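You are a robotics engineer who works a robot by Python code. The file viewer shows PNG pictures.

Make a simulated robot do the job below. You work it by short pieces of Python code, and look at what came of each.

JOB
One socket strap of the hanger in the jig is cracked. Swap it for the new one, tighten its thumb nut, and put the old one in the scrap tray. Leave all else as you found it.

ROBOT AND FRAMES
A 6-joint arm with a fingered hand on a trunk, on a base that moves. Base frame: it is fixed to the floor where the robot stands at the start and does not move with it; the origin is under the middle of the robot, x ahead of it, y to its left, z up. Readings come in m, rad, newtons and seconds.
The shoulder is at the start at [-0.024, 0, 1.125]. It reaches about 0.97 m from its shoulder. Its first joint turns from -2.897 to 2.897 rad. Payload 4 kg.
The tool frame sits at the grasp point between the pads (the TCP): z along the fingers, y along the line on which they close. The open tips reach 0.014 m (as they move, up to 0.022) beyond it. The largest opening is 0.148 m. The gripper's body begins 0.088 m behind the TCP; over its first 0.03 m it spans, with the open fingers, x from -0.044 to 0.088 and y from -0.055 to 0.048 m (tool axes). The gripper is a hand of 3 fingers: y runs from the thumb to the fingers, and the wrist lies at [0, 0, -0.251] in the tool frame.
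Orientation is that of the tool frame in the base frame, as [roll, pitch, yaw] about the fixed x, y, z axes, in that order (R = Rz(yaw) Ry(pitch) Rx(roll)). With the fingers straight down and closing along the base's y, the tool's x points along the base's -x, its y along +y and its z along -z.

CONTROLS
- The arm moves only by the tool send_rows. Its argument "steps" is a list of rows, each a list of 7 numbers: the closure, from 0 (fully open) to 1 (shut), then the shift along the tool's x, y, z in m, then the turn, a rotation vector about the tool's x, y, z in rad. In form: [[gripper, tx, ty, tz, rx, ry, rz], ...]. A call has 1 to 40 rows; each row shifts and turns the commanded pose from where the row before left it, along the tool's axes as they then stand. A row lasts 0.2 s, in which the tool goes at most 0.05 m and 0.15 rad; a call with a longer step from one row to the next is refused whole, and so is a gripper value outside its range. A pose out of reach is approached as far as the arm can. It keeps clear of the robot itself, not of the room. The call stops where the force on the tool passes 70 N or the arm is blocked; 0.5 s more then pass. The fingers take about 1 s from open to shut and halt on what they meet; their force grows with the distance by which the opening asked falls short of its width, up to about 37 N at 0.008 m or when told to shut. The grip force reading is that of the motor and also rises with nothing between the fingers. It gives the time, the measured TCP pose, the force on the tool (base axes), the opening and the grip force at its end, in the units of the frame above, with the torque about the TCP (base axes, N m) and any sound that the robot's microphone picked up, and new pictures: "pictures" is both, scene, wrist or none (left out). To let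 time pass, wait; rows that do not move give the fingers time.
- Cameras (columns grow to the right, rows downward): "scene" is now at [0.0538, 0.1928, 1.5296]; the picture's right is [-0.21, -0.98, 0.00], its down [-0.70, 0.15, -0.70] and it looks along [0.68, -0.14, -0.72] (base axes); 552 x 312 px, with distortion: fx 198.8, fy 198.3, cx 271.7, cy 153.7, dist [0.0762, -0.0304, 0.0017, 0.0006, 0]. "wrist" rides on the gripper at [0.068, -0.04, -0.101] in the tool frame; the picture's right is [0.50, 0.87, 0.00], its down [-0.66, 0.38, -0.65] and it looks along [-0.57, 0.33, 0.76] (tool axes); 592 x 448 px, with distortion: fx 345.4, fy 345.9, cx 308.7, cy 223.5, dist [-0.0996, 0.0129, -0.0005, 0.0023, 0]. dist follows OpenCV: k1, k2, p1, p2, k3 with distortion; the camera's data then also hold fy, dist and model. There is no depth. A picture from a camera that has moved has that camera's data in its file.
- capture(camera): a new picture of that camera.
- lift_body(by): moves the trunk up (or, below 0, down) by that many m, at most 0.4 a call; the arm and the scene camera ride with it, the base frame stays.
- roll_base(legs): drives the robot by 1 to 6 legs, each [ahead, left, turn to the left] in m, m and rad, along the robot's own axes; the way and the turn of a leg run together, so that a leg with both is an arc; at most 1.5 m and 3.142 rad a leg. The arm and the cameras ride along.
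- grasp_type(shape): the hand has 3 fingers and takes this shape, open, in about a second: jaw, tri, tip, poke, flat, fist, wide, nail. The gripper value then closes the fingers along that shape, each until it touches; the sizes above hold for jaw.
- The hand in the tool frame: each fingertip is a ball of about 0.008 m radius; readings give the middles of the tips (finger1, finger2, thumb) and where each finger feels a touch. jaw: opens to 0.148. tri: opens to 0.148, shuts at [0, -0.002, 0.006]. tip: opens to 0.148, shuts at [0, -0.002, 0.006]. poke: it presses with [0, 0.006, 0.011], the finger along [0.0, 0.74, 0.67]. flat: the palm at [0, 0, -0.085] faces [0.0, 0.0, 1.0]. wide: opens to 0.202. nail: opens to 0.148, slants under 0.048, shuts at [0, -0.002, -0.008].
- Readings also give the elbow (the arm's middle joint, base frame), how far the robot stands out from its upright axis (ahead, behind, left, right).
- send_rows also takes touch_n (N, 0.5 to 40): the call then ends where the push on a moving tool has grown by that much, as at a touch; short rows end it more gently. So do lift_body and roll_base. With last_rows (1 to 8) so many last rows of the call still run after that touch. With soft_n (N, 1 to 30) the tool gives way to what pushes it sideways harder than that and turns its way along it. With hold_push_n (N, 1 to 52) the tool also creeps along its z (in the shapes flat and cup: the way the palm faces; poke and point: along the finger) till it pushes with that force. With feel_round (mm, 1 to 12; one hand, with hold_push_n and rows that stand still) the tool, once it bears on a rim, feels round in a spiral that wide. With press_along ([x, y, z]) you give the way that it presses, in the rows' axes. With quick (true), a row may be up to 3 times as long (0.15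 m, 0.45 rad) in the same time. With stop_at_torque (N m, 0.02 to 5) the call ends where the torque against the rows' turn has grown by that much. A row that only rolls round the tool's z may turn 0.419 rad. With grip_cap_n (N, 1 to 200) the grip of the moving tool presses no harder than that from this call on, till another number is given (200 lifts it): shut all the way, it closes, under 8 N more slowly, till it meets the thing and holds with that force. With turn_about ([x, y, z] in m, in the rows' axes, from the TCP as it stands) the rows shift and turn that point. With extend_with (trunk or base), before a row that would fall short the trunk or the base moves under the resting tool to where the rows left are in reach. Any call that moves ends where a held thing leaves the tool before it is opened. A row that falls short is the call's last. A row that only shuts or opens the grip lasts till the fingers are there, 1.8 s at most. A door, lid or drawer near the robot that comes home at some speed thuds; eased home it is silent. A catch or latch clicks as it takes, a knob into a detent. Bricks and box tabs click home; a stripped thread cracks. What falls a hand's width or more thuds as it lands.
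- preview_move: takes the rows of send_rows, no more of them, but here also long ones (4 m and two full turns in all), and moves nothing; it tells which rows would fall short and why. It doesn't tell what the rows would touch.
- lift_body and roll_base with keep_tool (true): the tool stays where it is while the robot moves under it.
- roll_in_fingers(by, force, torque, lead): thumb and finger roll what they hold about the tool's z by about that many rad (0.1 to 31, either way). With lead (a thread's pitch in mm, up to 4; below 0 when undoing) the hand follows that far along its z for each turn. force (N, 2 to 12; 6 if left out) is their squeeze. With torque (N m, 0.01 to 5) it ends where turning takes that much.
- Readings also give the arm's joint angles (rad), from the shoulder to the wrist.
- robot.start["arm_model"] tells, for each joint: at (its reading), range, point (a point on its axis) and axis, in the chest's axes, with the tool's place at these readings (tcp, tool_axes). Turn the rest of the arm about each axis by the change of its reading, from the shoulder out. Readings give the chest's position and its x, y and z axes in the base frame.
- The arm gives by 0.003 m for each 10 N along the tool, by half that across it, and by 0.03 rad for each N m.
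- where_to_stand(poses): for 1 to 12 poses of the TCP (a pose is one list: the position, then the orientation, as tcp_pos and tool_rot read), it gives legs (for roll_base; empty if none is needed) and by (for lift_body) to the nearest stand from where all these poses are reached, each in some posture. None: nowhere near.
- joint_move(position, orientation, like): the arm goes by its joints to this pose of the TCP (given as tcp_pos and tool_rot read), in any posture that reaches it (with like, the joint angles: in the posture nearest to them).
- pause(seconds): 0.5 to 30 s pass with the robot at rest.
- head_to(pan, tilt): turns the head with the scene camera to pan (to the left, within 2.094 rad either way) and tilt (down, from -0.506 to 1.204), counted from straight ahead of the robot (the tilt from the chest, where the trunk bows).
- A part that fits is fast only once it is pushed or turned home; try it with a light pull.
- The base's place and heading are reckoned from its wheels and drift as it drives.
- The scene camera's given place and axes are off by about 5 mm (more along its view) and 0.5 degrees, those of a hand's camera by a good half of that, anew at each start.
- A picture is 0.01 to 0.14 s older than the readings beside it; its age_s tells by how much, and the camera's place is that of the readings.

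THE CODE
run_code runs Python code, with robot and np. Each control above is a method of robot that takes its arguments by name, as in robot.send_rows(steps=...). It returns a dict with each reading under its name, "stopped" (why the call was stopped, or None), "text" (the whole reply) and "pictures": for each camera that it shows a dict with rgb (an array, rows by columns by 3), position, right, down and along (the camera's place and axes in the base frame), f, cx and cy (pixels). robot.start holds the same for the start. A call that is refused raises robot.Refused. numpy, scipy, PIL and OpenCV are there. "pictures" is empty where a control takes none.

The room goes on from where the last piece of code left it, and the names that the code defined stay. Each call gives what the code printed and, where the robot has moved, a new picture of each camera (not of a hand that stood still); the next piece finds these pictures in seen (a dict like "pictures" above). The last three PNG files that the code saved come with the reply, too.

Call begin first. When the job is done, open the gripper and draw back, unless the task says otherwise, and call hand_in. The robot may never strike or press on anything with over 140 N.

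Request:
begin()

```text
The code runs in /workdir/runs/start0.
time: 0.0
tcp_pos: [0.3255, -0.115, 1.0583]
tool_rot: [3.141, 0.001, 3.14]
wrist_force: [0.1, -0.2, 0.0]
moment: [0.01, 0.01, -0.01]
finger_gap: 0.1479
grasp_force: 0.1
shape: jaw
fingertips: [[0.0711, 0.0412, 0.0061], [-0.072, 0.0413, 0.006], [0.0006, -0.0813, 0.0065]]
joint angles: [0.342, -0.028, 0.0, 2.143, 0.056, 0.901, -1.946]
elbow: [0.0493, -0.0087, 1.4921]
trunk travel left (down, up): [-0.275, 0.042]
robot x, y, heading: [0.0016, -0.0013, 0.002]
stands out: [0.409, 0.278, 0.349, 0.26]
chest position: [-0.0537, -0.0004, 1.1284]
chest axes: [[0.9912, 0.0, -0.1322], [0.0, 1.0, 0.0], [0.1322, 0.0, 0.9912]]
head pan, tilt: [-0.208, 0.798]
at 0 s; pictures: scene, wrist
```

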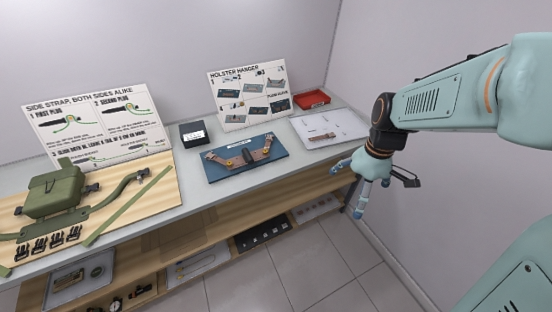

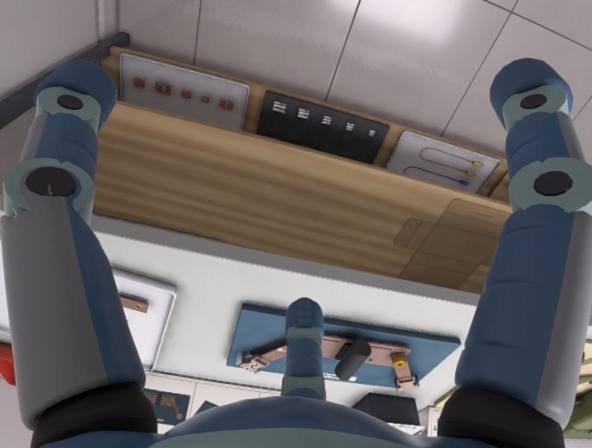

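```python
from PIL import Image
import cv2, json
s=robot.start
print(s.keys())
for k,v in s.items():
    if k not in('pictures','text'): print(k,v)
for c,p in s['pictures'].items():
    print(c,{k:v for k,v in p.items() if k!='rgb'})
im=s['pictures']['scene']['rgb']
Image.fromarray(im[40:200,160:400]).resize((1440,960),Image.LANCZOS).save('a.png')
```

```text
dict_keys(['stopped', 'text', 'time', 'tcp_pos', 'tool_rot', 'wrist_force', 'moment', 'finger_gap', 'grasp_force', 'shape', 'fingertips', 'joint angles', 'elbow', 'trunk travel left (down, up)', 'robot x, y, heading', 'stands out', 'chest position', 'chest axes', 'head pan, tilt', 'pictures', 'arm_model'])
stopped None
time 0.0
tcp_pos [0.3255, -0.115, 1.0583]
tool_rot [3.141, 0.001, 3.14]
wrist_force [0.1, -0.2, 0.0]
moment [0.01, 0.01, -0.01]
finger_gap 0.1479
grasp_force 0.1
shape jaw
fingertips [[0.0711, 0.0412, 0.0061], [-0.072, 0.0413, 0.006], [0.0006, -0.0813, 0.0065]]
joint angles [0.342, -0.028, 0.0, 2.143, 0.056, 0.901, -1.946]
elbow [0.0493, -0.0087, 1.4921]
trunk travel left (down, up) [-0.275, 0.042]
robot x, y, heading [0.0016, -0.0013, 0.002]
stands out [0.409, 0.278, 0.349, 0.26]
chest position [-0.0537, -0.0004, 1.1284]
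chest axes [[0.9912, 0.0, -0.1322], [0.0, 1.0, 0.0], [0.1322, 0.0, 0.9912]]
head pan, tilt [-0.208, 0.798]
arm_model {'at': [0.34208, -0.02775, 0.0, 2.14396, 0.05655, 0.90111, -1.94517], 'range': [[-2.86234, 2.86234], [-1.46608, 2.05949], [0.0, 0.0], [0.03491, 2.56563], [-2.86234, 2.86234], [-2.00713, 2.00713], [-3.00197, 3.00197]], 'point': [[0.03, 0.0, -0.1675], [0.03, 0.0, 0.0], [0.0271, 0.001, 0.1123], [0.056, -0.0093, 0.3753], [0.1637, -0.0476, 0.3505], [0.353, -0.115, 0.2285], [0.3622, -0.115, 0.1592]], 'axis': [[0.0, 0.0, -1.0], [0.3354, 0.9421, 0.0], [0.0, 0.0, 0.0], [0.3354, 0.9421, 0.0], [0.8054, -0.2868, -0.5187], [0.3625, 0.9307, 0.0483], [0.1323, -0.0001, -0.9912]], 'slides': [False, False, False, False, False, False, False], 'tcp': [0.3861, -0.115, -0.0199], 'tool_axes': [[-0.9912, 0.0, -0.1323], [0.0, 1.0, -0.0001], [0.1323, -0.0001, -0.9912]]}
scene {'position': array([0.0538, 0.1928, 1.5296]), 'right': array([-0.2066, -0.9784,  0.    ]), 'down': array([-0.6998,  0.1477, -0.6989]), 'along': array([ 0.6838, -0.1444, -0.7152]), 'f': 198.8, 'cx': 271.7, 'cy': 153.7, 'fy': 198.3, 'dist': array([ 0.0762, -0.0304,  0.0017,  0.0006,  0.    ]), 'model': 'radial', 'age_s': 0.032}
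wrist {'position': array([ 0.2576, -0.1548,  1.1574]), 'right': array([-4.996e-01,  8.663e-01,  2.000e-04]), 'down': array([0.6554, 0.3779, 0.654 ]), 'along': array([ 0.5665,  0.3269, -0.7565]), 'f': 345.4, 'cx': 308.7, 'cy': 223.5, 'fy': 345.9, 'dist': array([-0.0996,  0.0129, -0.0005,  0.0023,  0.    ]), 'model': 'radial', 'age_s': 0.037}
at 0 s; pictures: a.png
```

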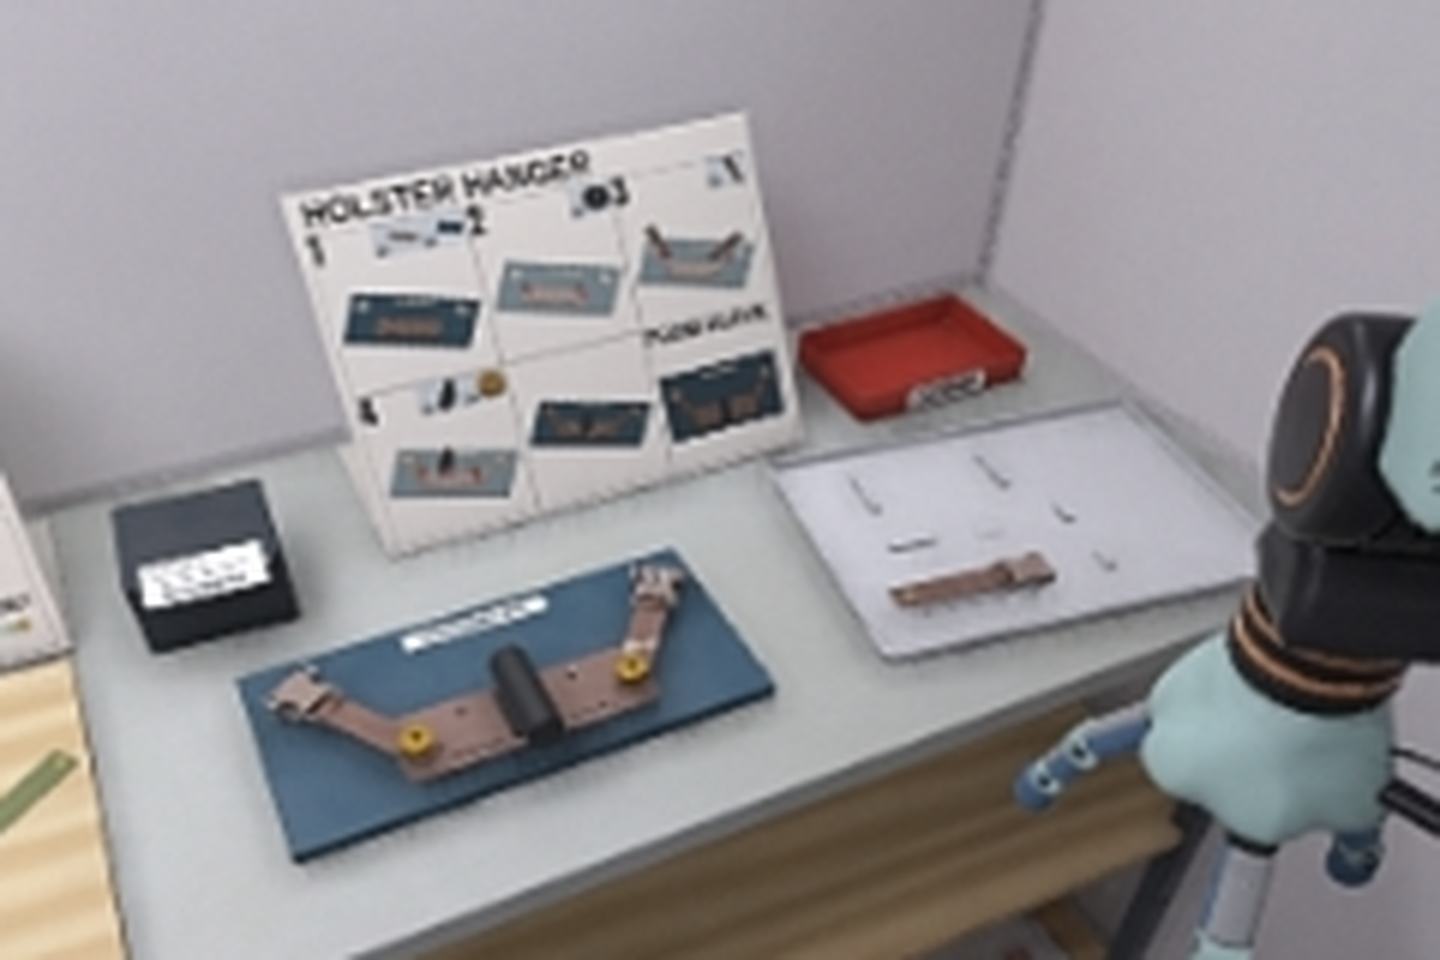

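```python
from scipy.spatial.transform import Rotation as Rot
def Kd(p):
    K=np.array([[p['f'],0,p['cx']],[0,p.get('fy',p['f']),p['cy']],[0,0,1.]]); return K,np.array(p['dist'],float)
def ray(p,u,v):
    K,d=Kd(p)
    x=cv2.undistortPointsIter(np.array([[[u,v]]],float),K,d,None,None,(3,100,1e-9))[0,0]
    r=np.array(p['right'])*x[0]+np.array(p['down'])*x[1]+np.array(p['along'])
    return np.array(p['position'],float),r/np.linalg.norm(r)
def onz(p,u,v,z):
    o,r=ray(p,u,v); return o+r*(z-o[2])/r[2]
def proj(p,X):
    K,d=Kd(p); X=np.atleast_2d(np.array(X,float))-p['position']
    Xc=np.stack([X@p['right'],X@p['down'],X@p['along']],1)
    return cv2.projectPoints(Xc,np.zeros(3),np.zeros(3),K,d)[0][:,0]
def tri(*obs):
    A=np.zeros((3,3));b=np.zeros(3);L=[]
    for p,u,v in obs:
        o,r=ray(p,u,v);M=np.eye(3)-np.outer(r,r);A+=M;b+=M@o;L.append((o,M))
    X=np.linalg.solve(A,b)
    return X,[float(np.linalg.norm(M@(X-o))) for o,M in L]
np.set_printoptions(precision=4,suppress=True)
S0=s['pictures']['scene'];W0=s['pictures']['wrist']
print(tri((S0,229.2,163.3),(W0,400,359)))
print(tri((S0,160+297/6,40+858/6),(W0,461,341)))
print(tri((S0,160+773/6,40+690/6),(W0,243,303)))
def crop(p,x0,y0,x1,y1,k,name):
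    im=p['rgb'] if isinstance(p,dict) else p
    Image.fromarray(im[y0:y1,x0:x1]).resize((int((x1-x0)*k),int((y1-y0)*k)),Image.BICUBIC).save(name)
crop(W0,200,270,500,448,4,'a.png')
```

```text
(array([0.6597, 0.2556, 0.8732]), [0.001901623538324453, 0.00190162353832442])
(array([0.5906, 0.3432, 0.8493]), [0.0002889778038691829, 0.0002889778038691286])
(array([ 0.6862, -0.0248,  0.8403]), [0.0008235378281972022, 0.000823537828197536])
at 0 s; pictures: a.png
```

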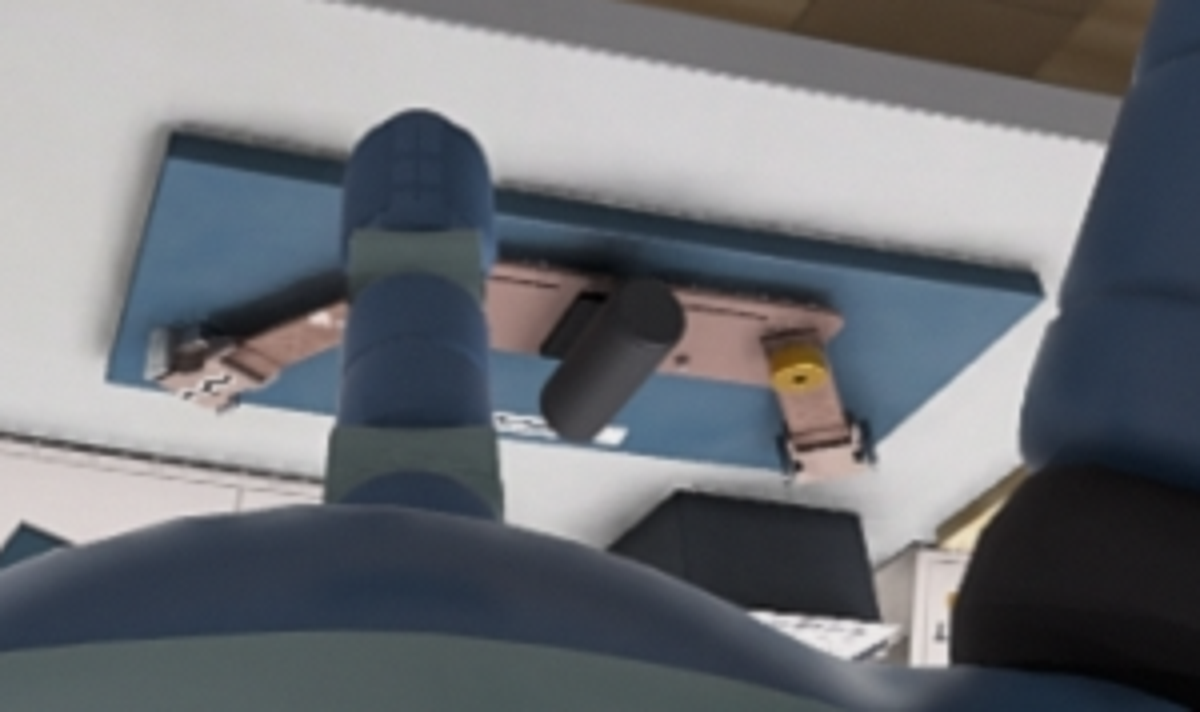

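```python
def sp(x,y): return (160+x/6,40+y/6)
for n,(x,y),z in [('edgeL',(370,958),.845),('edgeR',(1230,615),.845),('rnut',(632,668),.873),('lnut',(415,740),.873),('rsock',(655,580),.87),('new0',(897,598),.85),('new1',(1050,568),.85),('red',(910,350),.86),('cardL',(392,555),.845),('cardR',(803,445),.845),('corner',(985,285),.845),('trayFL',(885,660),.85),('trayBR',(1122,402),.85),('trayBL',(770,460),.85),('trayFR',(1255,575),.85)]:
    print(n,onz(S0,*sp(x,y),z))
print(onz(S0,10,283,.845))
for uv in [(350,217),(440,311),(400,268)]: print(onz(S0,*uv,0))
crop(S0,0,0,552,312,2.5,'a.png')
```

```text
edgeL [0.5031 0.2973 0.845 ]
edgeR [ 0.6892 -0.4196  0.845 ]
rnut [0.7029 0.0861 0.873 ]
lnut [0.6622 0.2554 0.873 ]
rsock [0.8054 0.0472 0.87  ]
new0 [ 0.7622 -0.1545  0.85  ]
new1 [ 0.772  -0.2971  0.85  ]
red [ 1.1282 -0.2958  0.86  ]
cardL [0.9154 0.2645 0.845 ]
cardR [ 1.0042 -0.1426  0.845 ]
corner [ 1.2708 -0.4408  0.845 ]
trayFL [ 0.6924 -0.1197  0.85  ]
trayBR [ 1.0002 -0.4768  0.85  ]
trayBL [ 0.9797 -0.1018  0.85  ]
trayFR [ 0.7266 -0.462   0.85  ]
[0.3545 0.9041 0.845 ]
[ 0.6842 -0.5874  0.    ]
[ 0.0426 -0.8183  0.    ]
[ 0.2884 -0.7364  0.    ]
at 0 s; pictures: a.png
```

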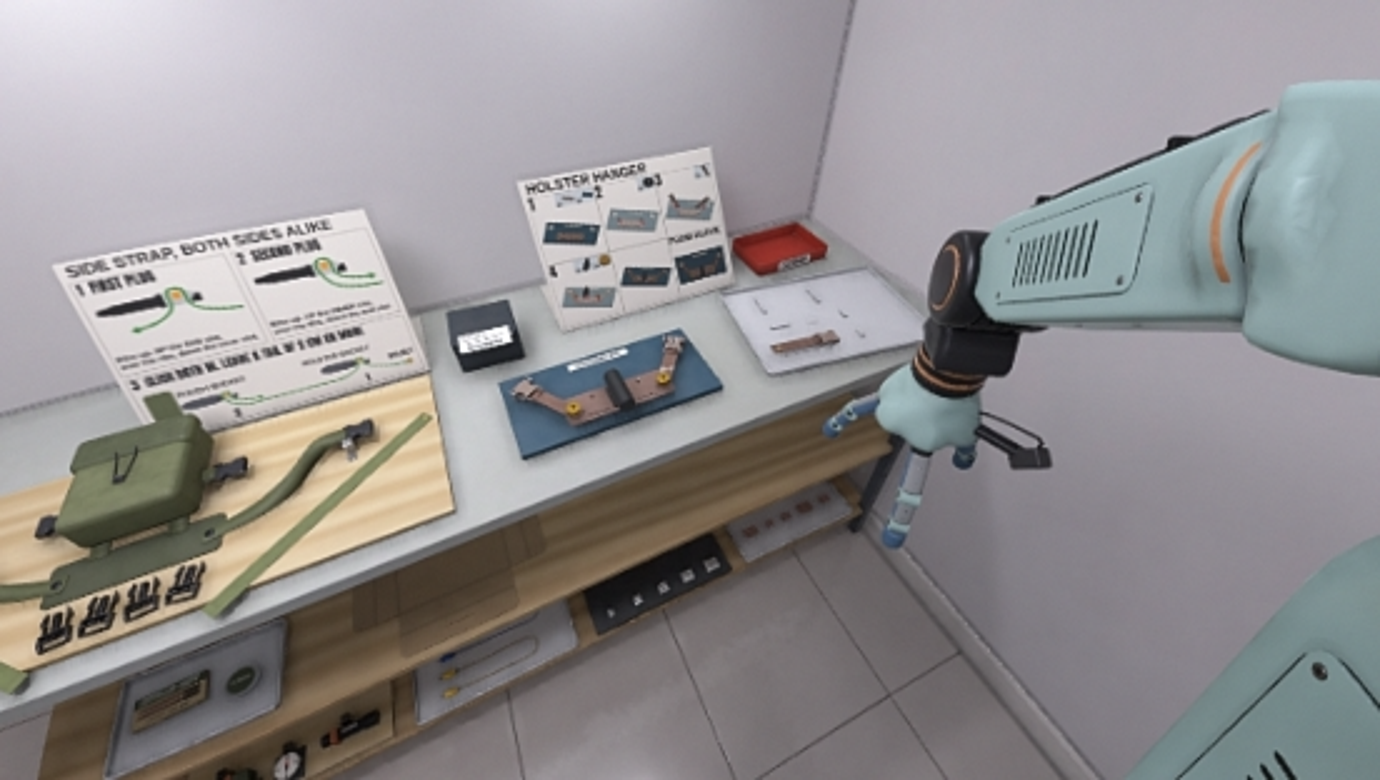

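```python
r=robot.roll_base(legs=[[0.0,0.0,0.251],[0.15,-0.2,0]])
print(r['text'])
```

```text
time: 3.1
tcp_pos: [0.5466, -0.1761, 1.0578]
tool_rot: [3.14, -0.002, -2.873]
wrist_force: [0.0, -0.1, -0.5]
moment: [0.05, -0.01, 0.03]
finger_gap: 0.1479
grasp_force: 0.0
shape: jaw
fingertips: [[0.0711, 0.0412, 0.0061], [-0.072, 0.0413, 0.006], [0.0006, -0.0813, 0.0065]]
joint angles: [0.342, -0.028, 0.0, 2.143, 0.058, 0.902, -1.946]
elbow: [0.2525, -0.1455, 1.4961]
trunk travel left (down, up): [-0.275, 0.042]
robot x, y, heading: [0.2021, -0.1489, 0.268]
stands out: [0.41, 0.277, 0.347, 0.26]
chest position: [0.1499, -0.1666, 1.1286]
chest axes: [[0.9558, 0.2624, -0.133], [-0.2645, 0.9644, 0.0016], [0.1287, 0.0337, 0.9911]]
head pan, tilt: [-0.208, 0.798]
at 3 s; pictures: scene, wrist
```

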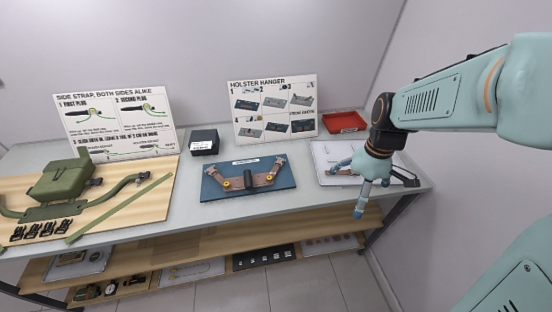

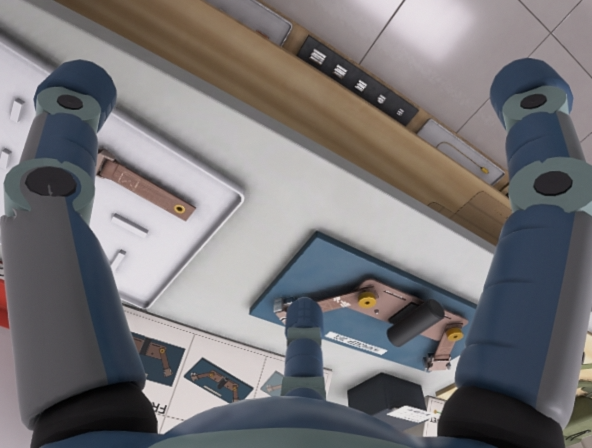

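```python
last=r
def RT(rd=None):
    rd=rd or last
    return np.array(rd['tcp_pos'],float),Rot.from_euler('xyz',rd['tool_rot'])
def show(r,keys=('stopped','time','tcp_pos','tool_rot','wrist_force','moment','finger_gap','grasp_force','joint angles')):
    print(' | '.join(f"{k}: {r.get(k)}" for k in keys))
GR=[0.0]
def rows_to(P,R,g,step=0.04,astep=0.12,start=None):
    p0,R0=start or RT()
    P=np.array(P,float)
    rv=(R0.inv()*R).as_rotvec()
    n=int(max(1,np.ceil(np.linalg.norm(P-p0)/step),np.ceil(np.linalg.norm(rv)/astep)))
    rows=[];Rc=R0
    for i in range(n):
        d=Rc.inv().apply((P-p0)/n)
        rows.append([float(g),*map(float,d),*map(float,rv/n)])
        Rc=Rc*Rot.from_rotvec(rv/n)
    return rows
def send(rows,**kw):
    global last
    kw.setdefault('pictures','none')
    last=robot.send_rows(steps=rows,**kw); GR[0]=rows[-1][0]
    return last
def go(P,R=None,g=None,step=0.04,astep=0.12,quiet=False,**kw):
    if R is None: R=RT()[1]
    if g is None: g=GR[0]
    rows=rows_to(P,R,g,step,astep)
    for i in range(0,len(rows),40):
        r=send(rows[i:i+40],**kw)
        if r['stopped']: break
    if not quiet or r['stopped']: show(r)
    return r
def down(yaw,pitch=0,roll=0):
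    # yaw 0: tool y along base y, z down.  pitch>0 tips fingers toward the bench normal
    return Rot.from_rotvec(-pitch*V)*Rot.from_rotvec(roll*U)*Rot.from_euler('z',yaw)*Rot.from_euler('xyz',[np.pi,0,np.pi])
def cap(c='wrist'):
    r=robot.capture(camera=c); return r['pictures'][c]
S1=seen['scene'];W1=seen['wrist']
crop(S1,180,60,440,220,5,'a.png')
crop(W1,0,100,592,448,2.5,'b.png')
```

```text
at 3 s; pictures: a.png, b.png
```

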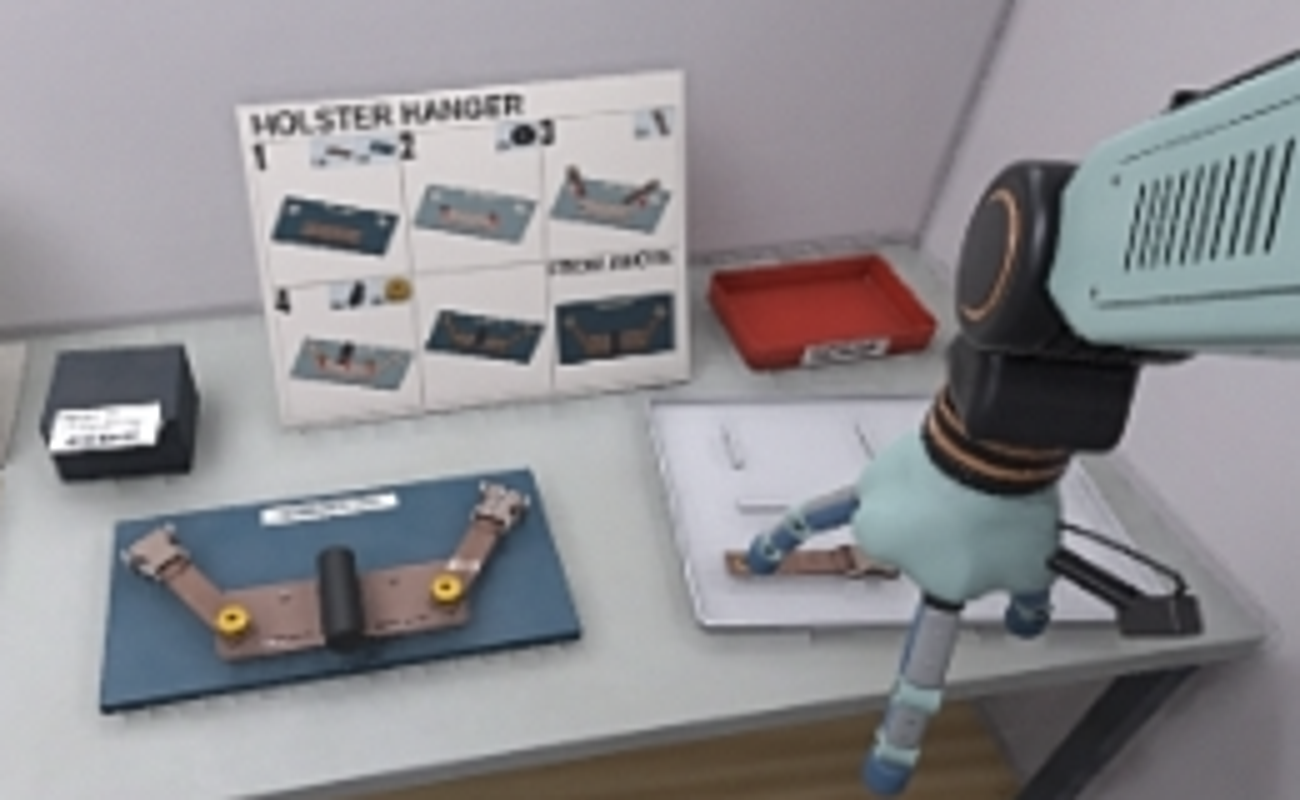

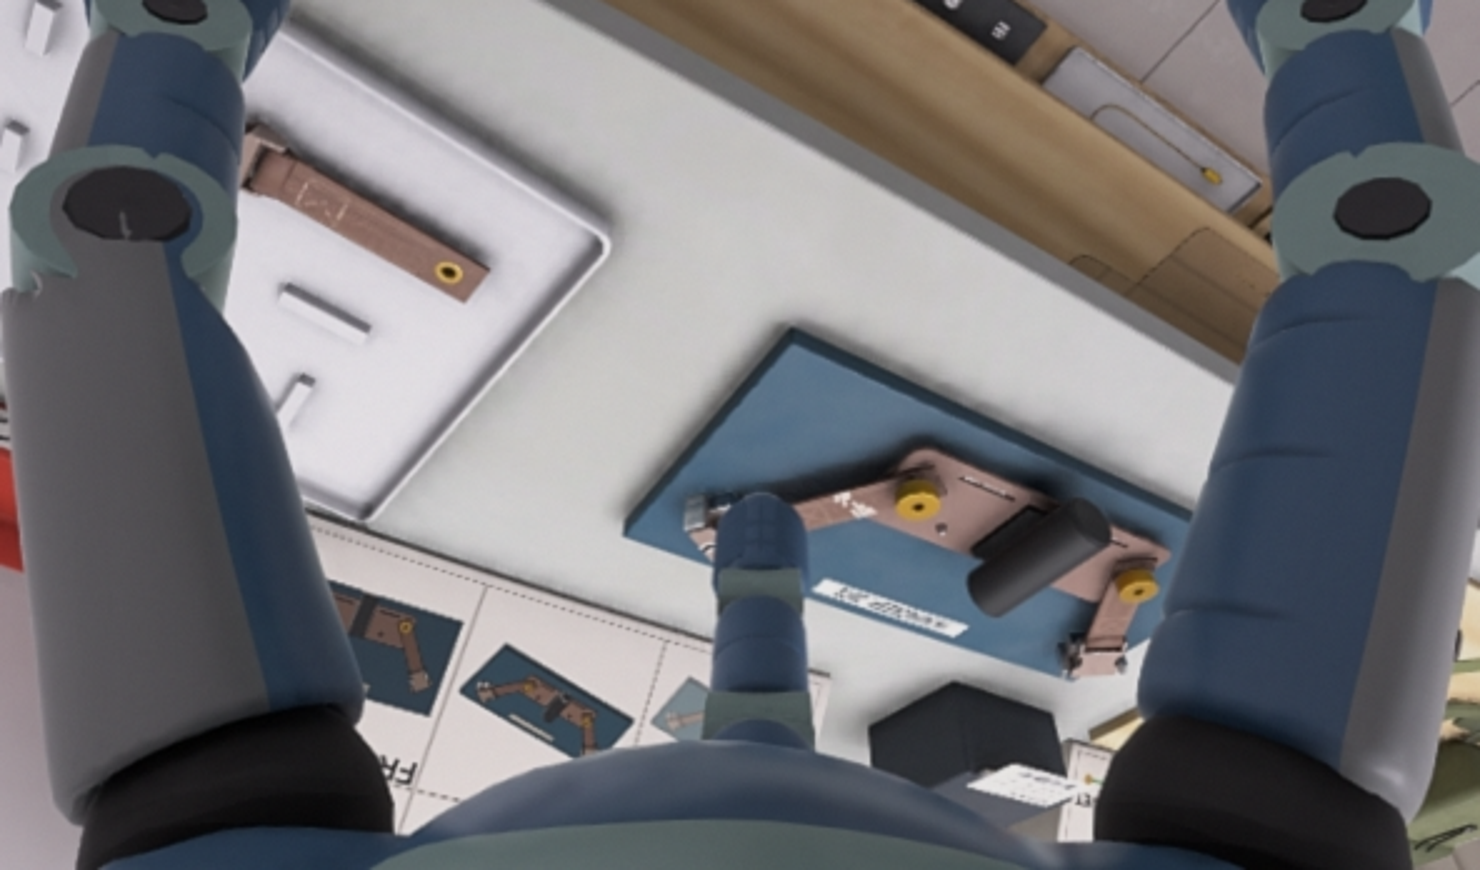

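```python
a=lambda x,y:(180+x/5,60+y/5)
b=lambda x,y:(x/2.5,100+y/2.5)
rn,e=tri((S1,*a(447,588)),(W1,*b(919,505)));print(rn,e)
ln,e=tri((S1,*a(232,619)),(W1,*b(1137,590)));print(ln,e)
print(tri((S1,*a(738,563)),(W1,*b(449,272))))
print(tri((S1,*a(580,630)),(W1,*b(792,340))))
d=ln-rn; print(np.arctan2(-d[0],d[1]))
TH=0.255
U=np.array([np.cos(TH),np.sin(TH),0]);V=np.array([-np.sin(TH),np.cos(TH),0]);Z=np.array([0,0,1.])
def B(u,v,z): return u*U+v*V+z*Z
def toB(X): X=np.array(X); return np.array([X@U,X@V,X[2]])
print(toB(rn),toB(ln),toB(last['tcp_pos']))
for uv in [(283,428),(690,383)]: print(toB(onz(S1,*a(*uv),0.845)))
CAM=np.array([0.068,-0.04,-0.101])
R=down(TH-np.radians(30),pitch=np.radians(30))
P=B(0.76,-0.18,1.06)
print(toB(P+R.apply(CAM)), toB(R.apply([-0.57,0.33,0.76])))
print(robot.preview_move(steps=rows_to(P,R,0))['text'])
```

```text
[0.6963 0.0874 0.885 ] [0.0009612386368773815, 0.0009612386368776046]
[0.6576 0.2546 0.8837] [0.001058725854224072, 0.0010587258542243214]
(array([ 0.7696, -0.1624,  0.846 ]), [0.0013781510339315373, 0.0013781510339316507])
(array([ 0.6836, -0.0222,  0.8522]), [0.0001436307730059992, 0.00014363077300600966])
0.22726304446728798
[ 0.6958 -0.0911  0.885 ] [0.7005 0.0805 0.8837] [ 0.4845 -0.3083  1.0578]
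[0.9539 0.0273 0.845 ]
[ 0.9393 -0.3952  0.845 ]
[ 0.6412 -0.1806  1.108 ] [ 0.9504  0.0008 -0.3289]
every row is in reach
fingertips at the last pose, as now bent (base frame): [[0.731, 0.079, 1.035], [0.852, 0.037, 1.097], [0.766, -0.058, 1.035]]
at 3 s; pictures: scene, wrist
```

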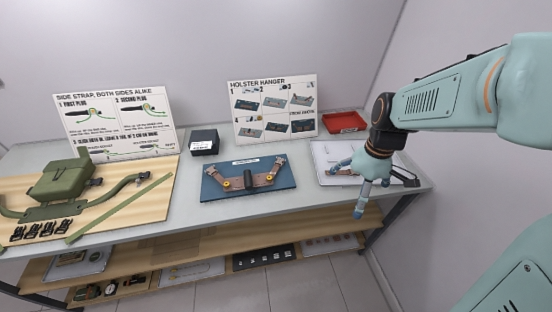

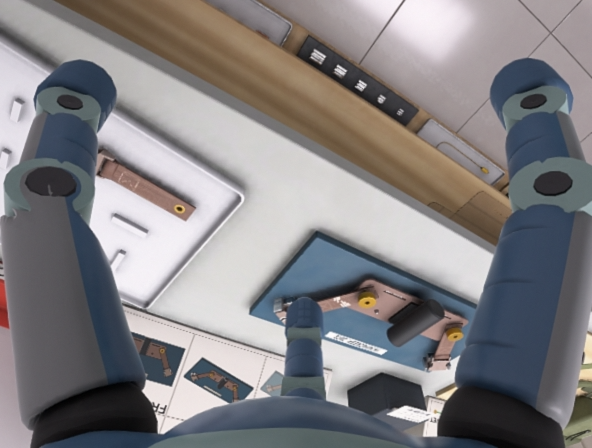

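```python
R=down(TH-np.radians(30),pitch=np.radians(35))
go(B(0.78,-0.18,1.08),R,0)
p=cap();Image.fromarray(p['rgb'][::-1,::-1]).resize((1480,1120),Image.BICUBIC).save('a.png')
```

```text
stopped: None | time: 5.9 | tcp_pos: [0.8022, 0.0224, 1.0826] | tool_rot: [2.807, 0.517, 2.787] | wrist_force: [-0.8, 0.0, 0.0] | moment: [0.01, 0.0, 0.0] | finger_gap: 0.1479 | grasp_force: 0.1 | joint angles: [-0.017, 0.321, 0.0, 1.698, -0.051, 0.382, -0.981]
at 6 s; pictures: scene, wrist, a.png
```

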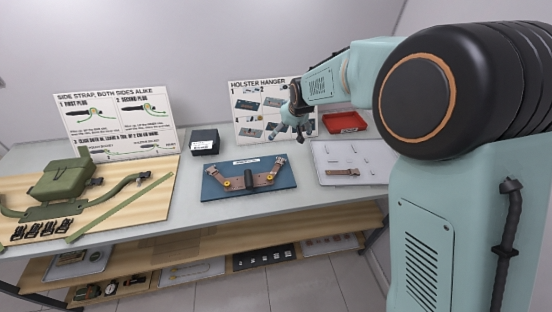

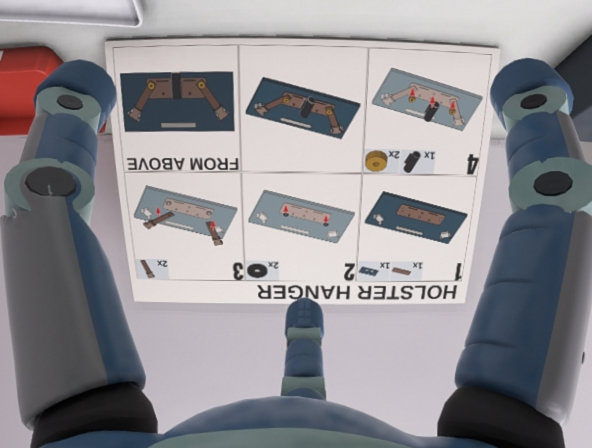

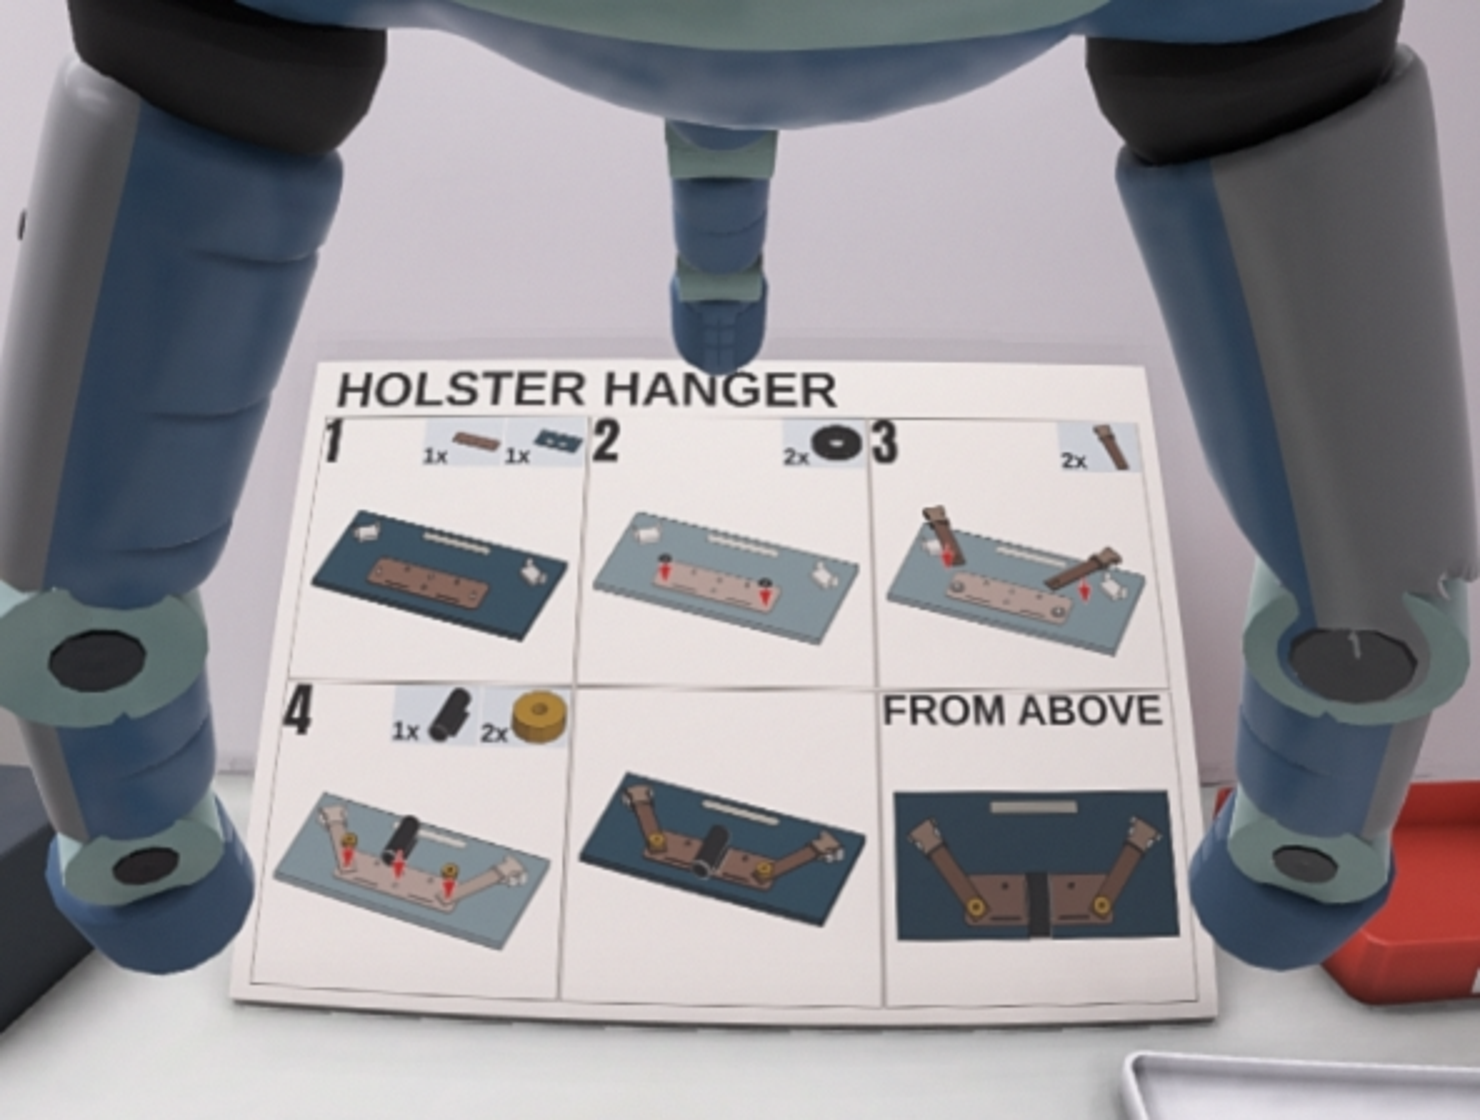

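```python
def up(p,name,k=2.5): Image.fromarray(p['rgb'][::-1,::-1]).resize((int(592*k),int(448*k)),Image.BICUBIC).save(name)
def uu(x,y,k=2.5): return (591-((x+.5)/k-.5),447-((y+.5)/k-.5))
R=down(TH-np.radians(30),pitch=np.radians(-15))
go(B(0.70,0.0,1.0),R,0)
J1=cap();up(J1,'a.png')
go(B(0.73,-0.12,0.93),R,0)
J2=cap();up(J2,'b.png')
```

```text
stopped: None | time: 8.0 | tcp_pos: [0.6752, 0.1764, 0.9986] | tool_rot: [-3.012, -0.223, 2.853] | wrist_force: [0.2, -0.7, -0.9] | moment: [0.02, -0.01, -0.01] | finger_gap: 0.1479 | grasp_force: 0.0 | joint angles: [-0.297, 0.798, 0.0, 0.984, 0.042, 1.477, -0.738]
stopped: None | time: 9.4 | tcp_pos: [0.7396, 0.0711, 0.9293] | tool_rot: [-3.011, -0.226, 2.862] | wrist_force: [-1.0, -0.2, 0.1] | moment: [0.02, 0.0, 0.0] | finger_gap: 0.1479 | grasp_force: 0.0 | joint angles: [-0.105, 0.908, 0.0, 0.965, 0.017, 1.396, -0.937]
at 9 s; pictures: scene, wrist, a.png, b.png
```

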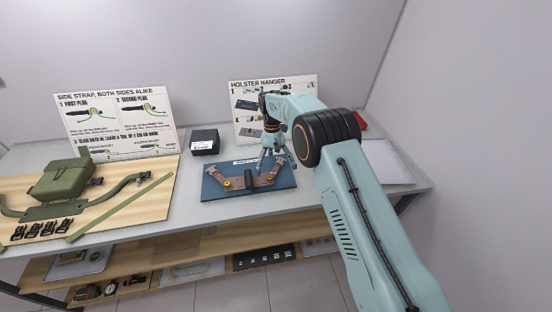

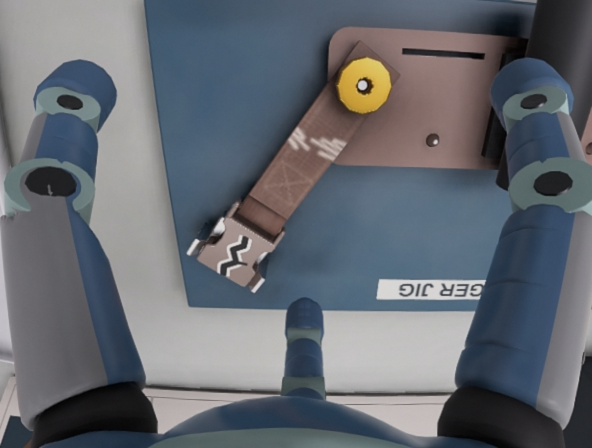

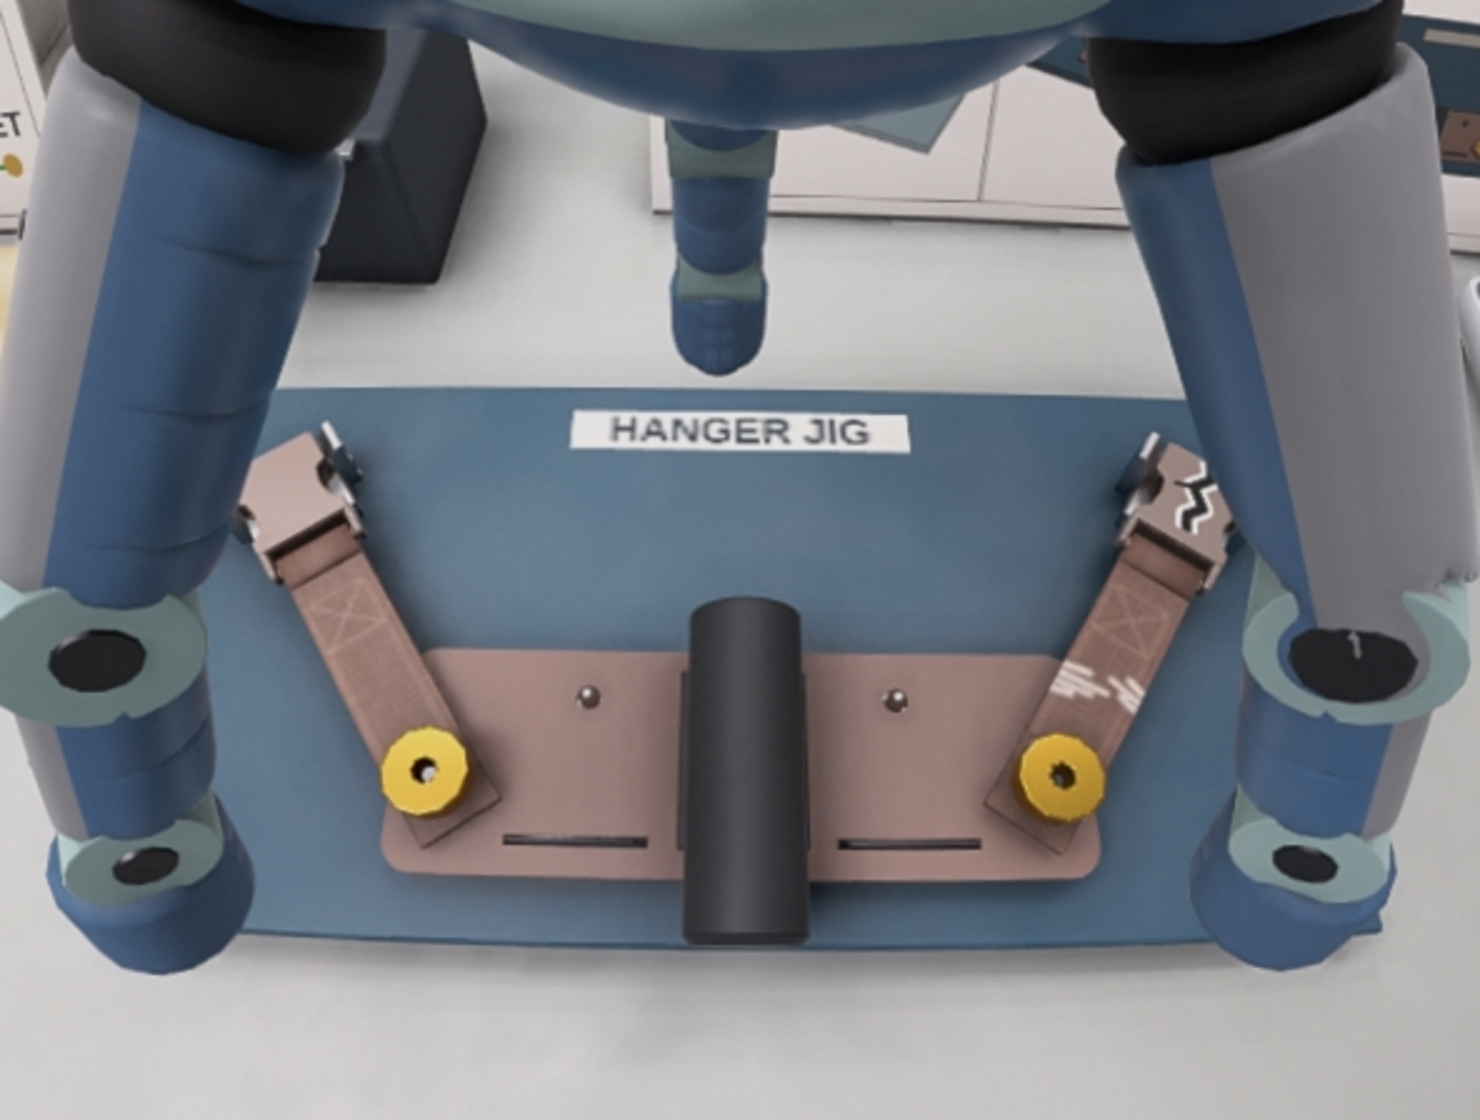

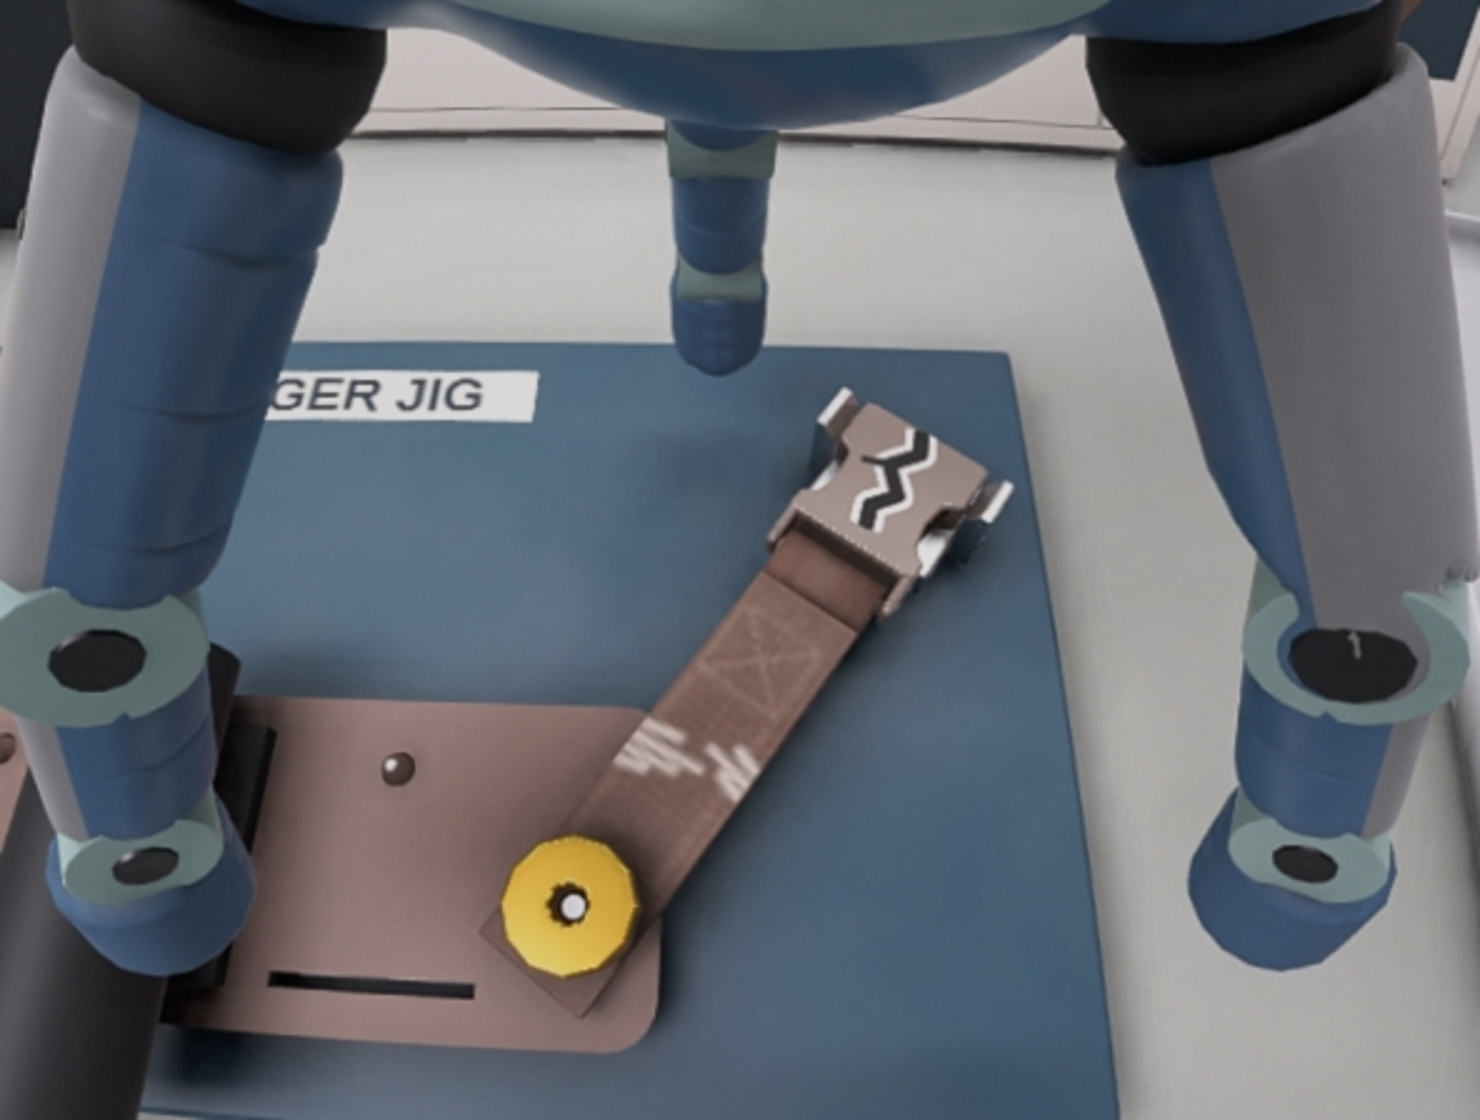

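```python
def capx():
    p=cap(); p['tcp']=RT()[0]; p['R']=RT()[1]; return p
R=down(TH-np.radians(30),pitch=np.radians(25))
go(B(0.66,-0.12,0.95),R,0)
go(B(0.66,-0.12,0.925),R,0)
J3=capx();up(J3,'a.png')
R=down(TH+np.radians(30))
go(B(0.70,-0.15,0.96),R,0)
go(B(0.715,-0.15,0.91),R,0)
J4=capx();up(J4,'b.png')
```

```text
stopped: None | time: 11.1 | tcp_pos: [0.6675, 0.0484, 0.9524] | tool_rot: [2.918, 0.373, 2.835] | wrist_force: [0.4, -0.9, 0.6] | moment: [-0.03, -0.04, 0.01] | finger_gap: 0.1479 | grasp_force: 0.0 | joint angles: [-0.166, 0.333, 0.0, 2.077, -0.501, 0.195, -0.405]
stopped: None | time: 11.8 | tcp_pos: [0.6703, 0.0516, 0.9203] | tool_rot: [2.915, 0.378, 2.825] | wrist_force: [-0.6, -0.3, -0.3] | moment: [0.0, 0.0, -0.04] | finger_gap: 0.1479 | grasp_force: 0.1 | joint angles: [-0.169, 0.401, 0.0, 2.082, -0.831, 0.14, -0.063]
stopped: None | time: 14.2 | tcp_pos: [0.7142, 0.0312, 0.9627] | tool_rot: [3.137, 0.001, -2.358] | wrist_force: [0.6, -0.1, 0.7] | moment: [-0.02, 0.05, 0.03] | finger_gap: 0.1479 | grasp_force: 0.0 | joint angles: [-0.066, 0.56, 0.0, 1.517, -0.005, 0.932, -2.018]
stopped: None | time: 15.0 | tcp_pos: [0.7279, 0.0356, 0.9112] | tool_rot: [-3.136, 0.0, -2.369] | wrist_force: [-0.3, -0.1, -0.2] | moment: [0.0, -0.04, -0.02] | finger_gap: 0.1479 | grasp_force: 0.1 | joint angles: [-0.07, 0.674, 0.0, 1.473, -0.019, 0.86, -1.993]
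at 15 s; pictures: scene, wrist, a.png, b.png
```

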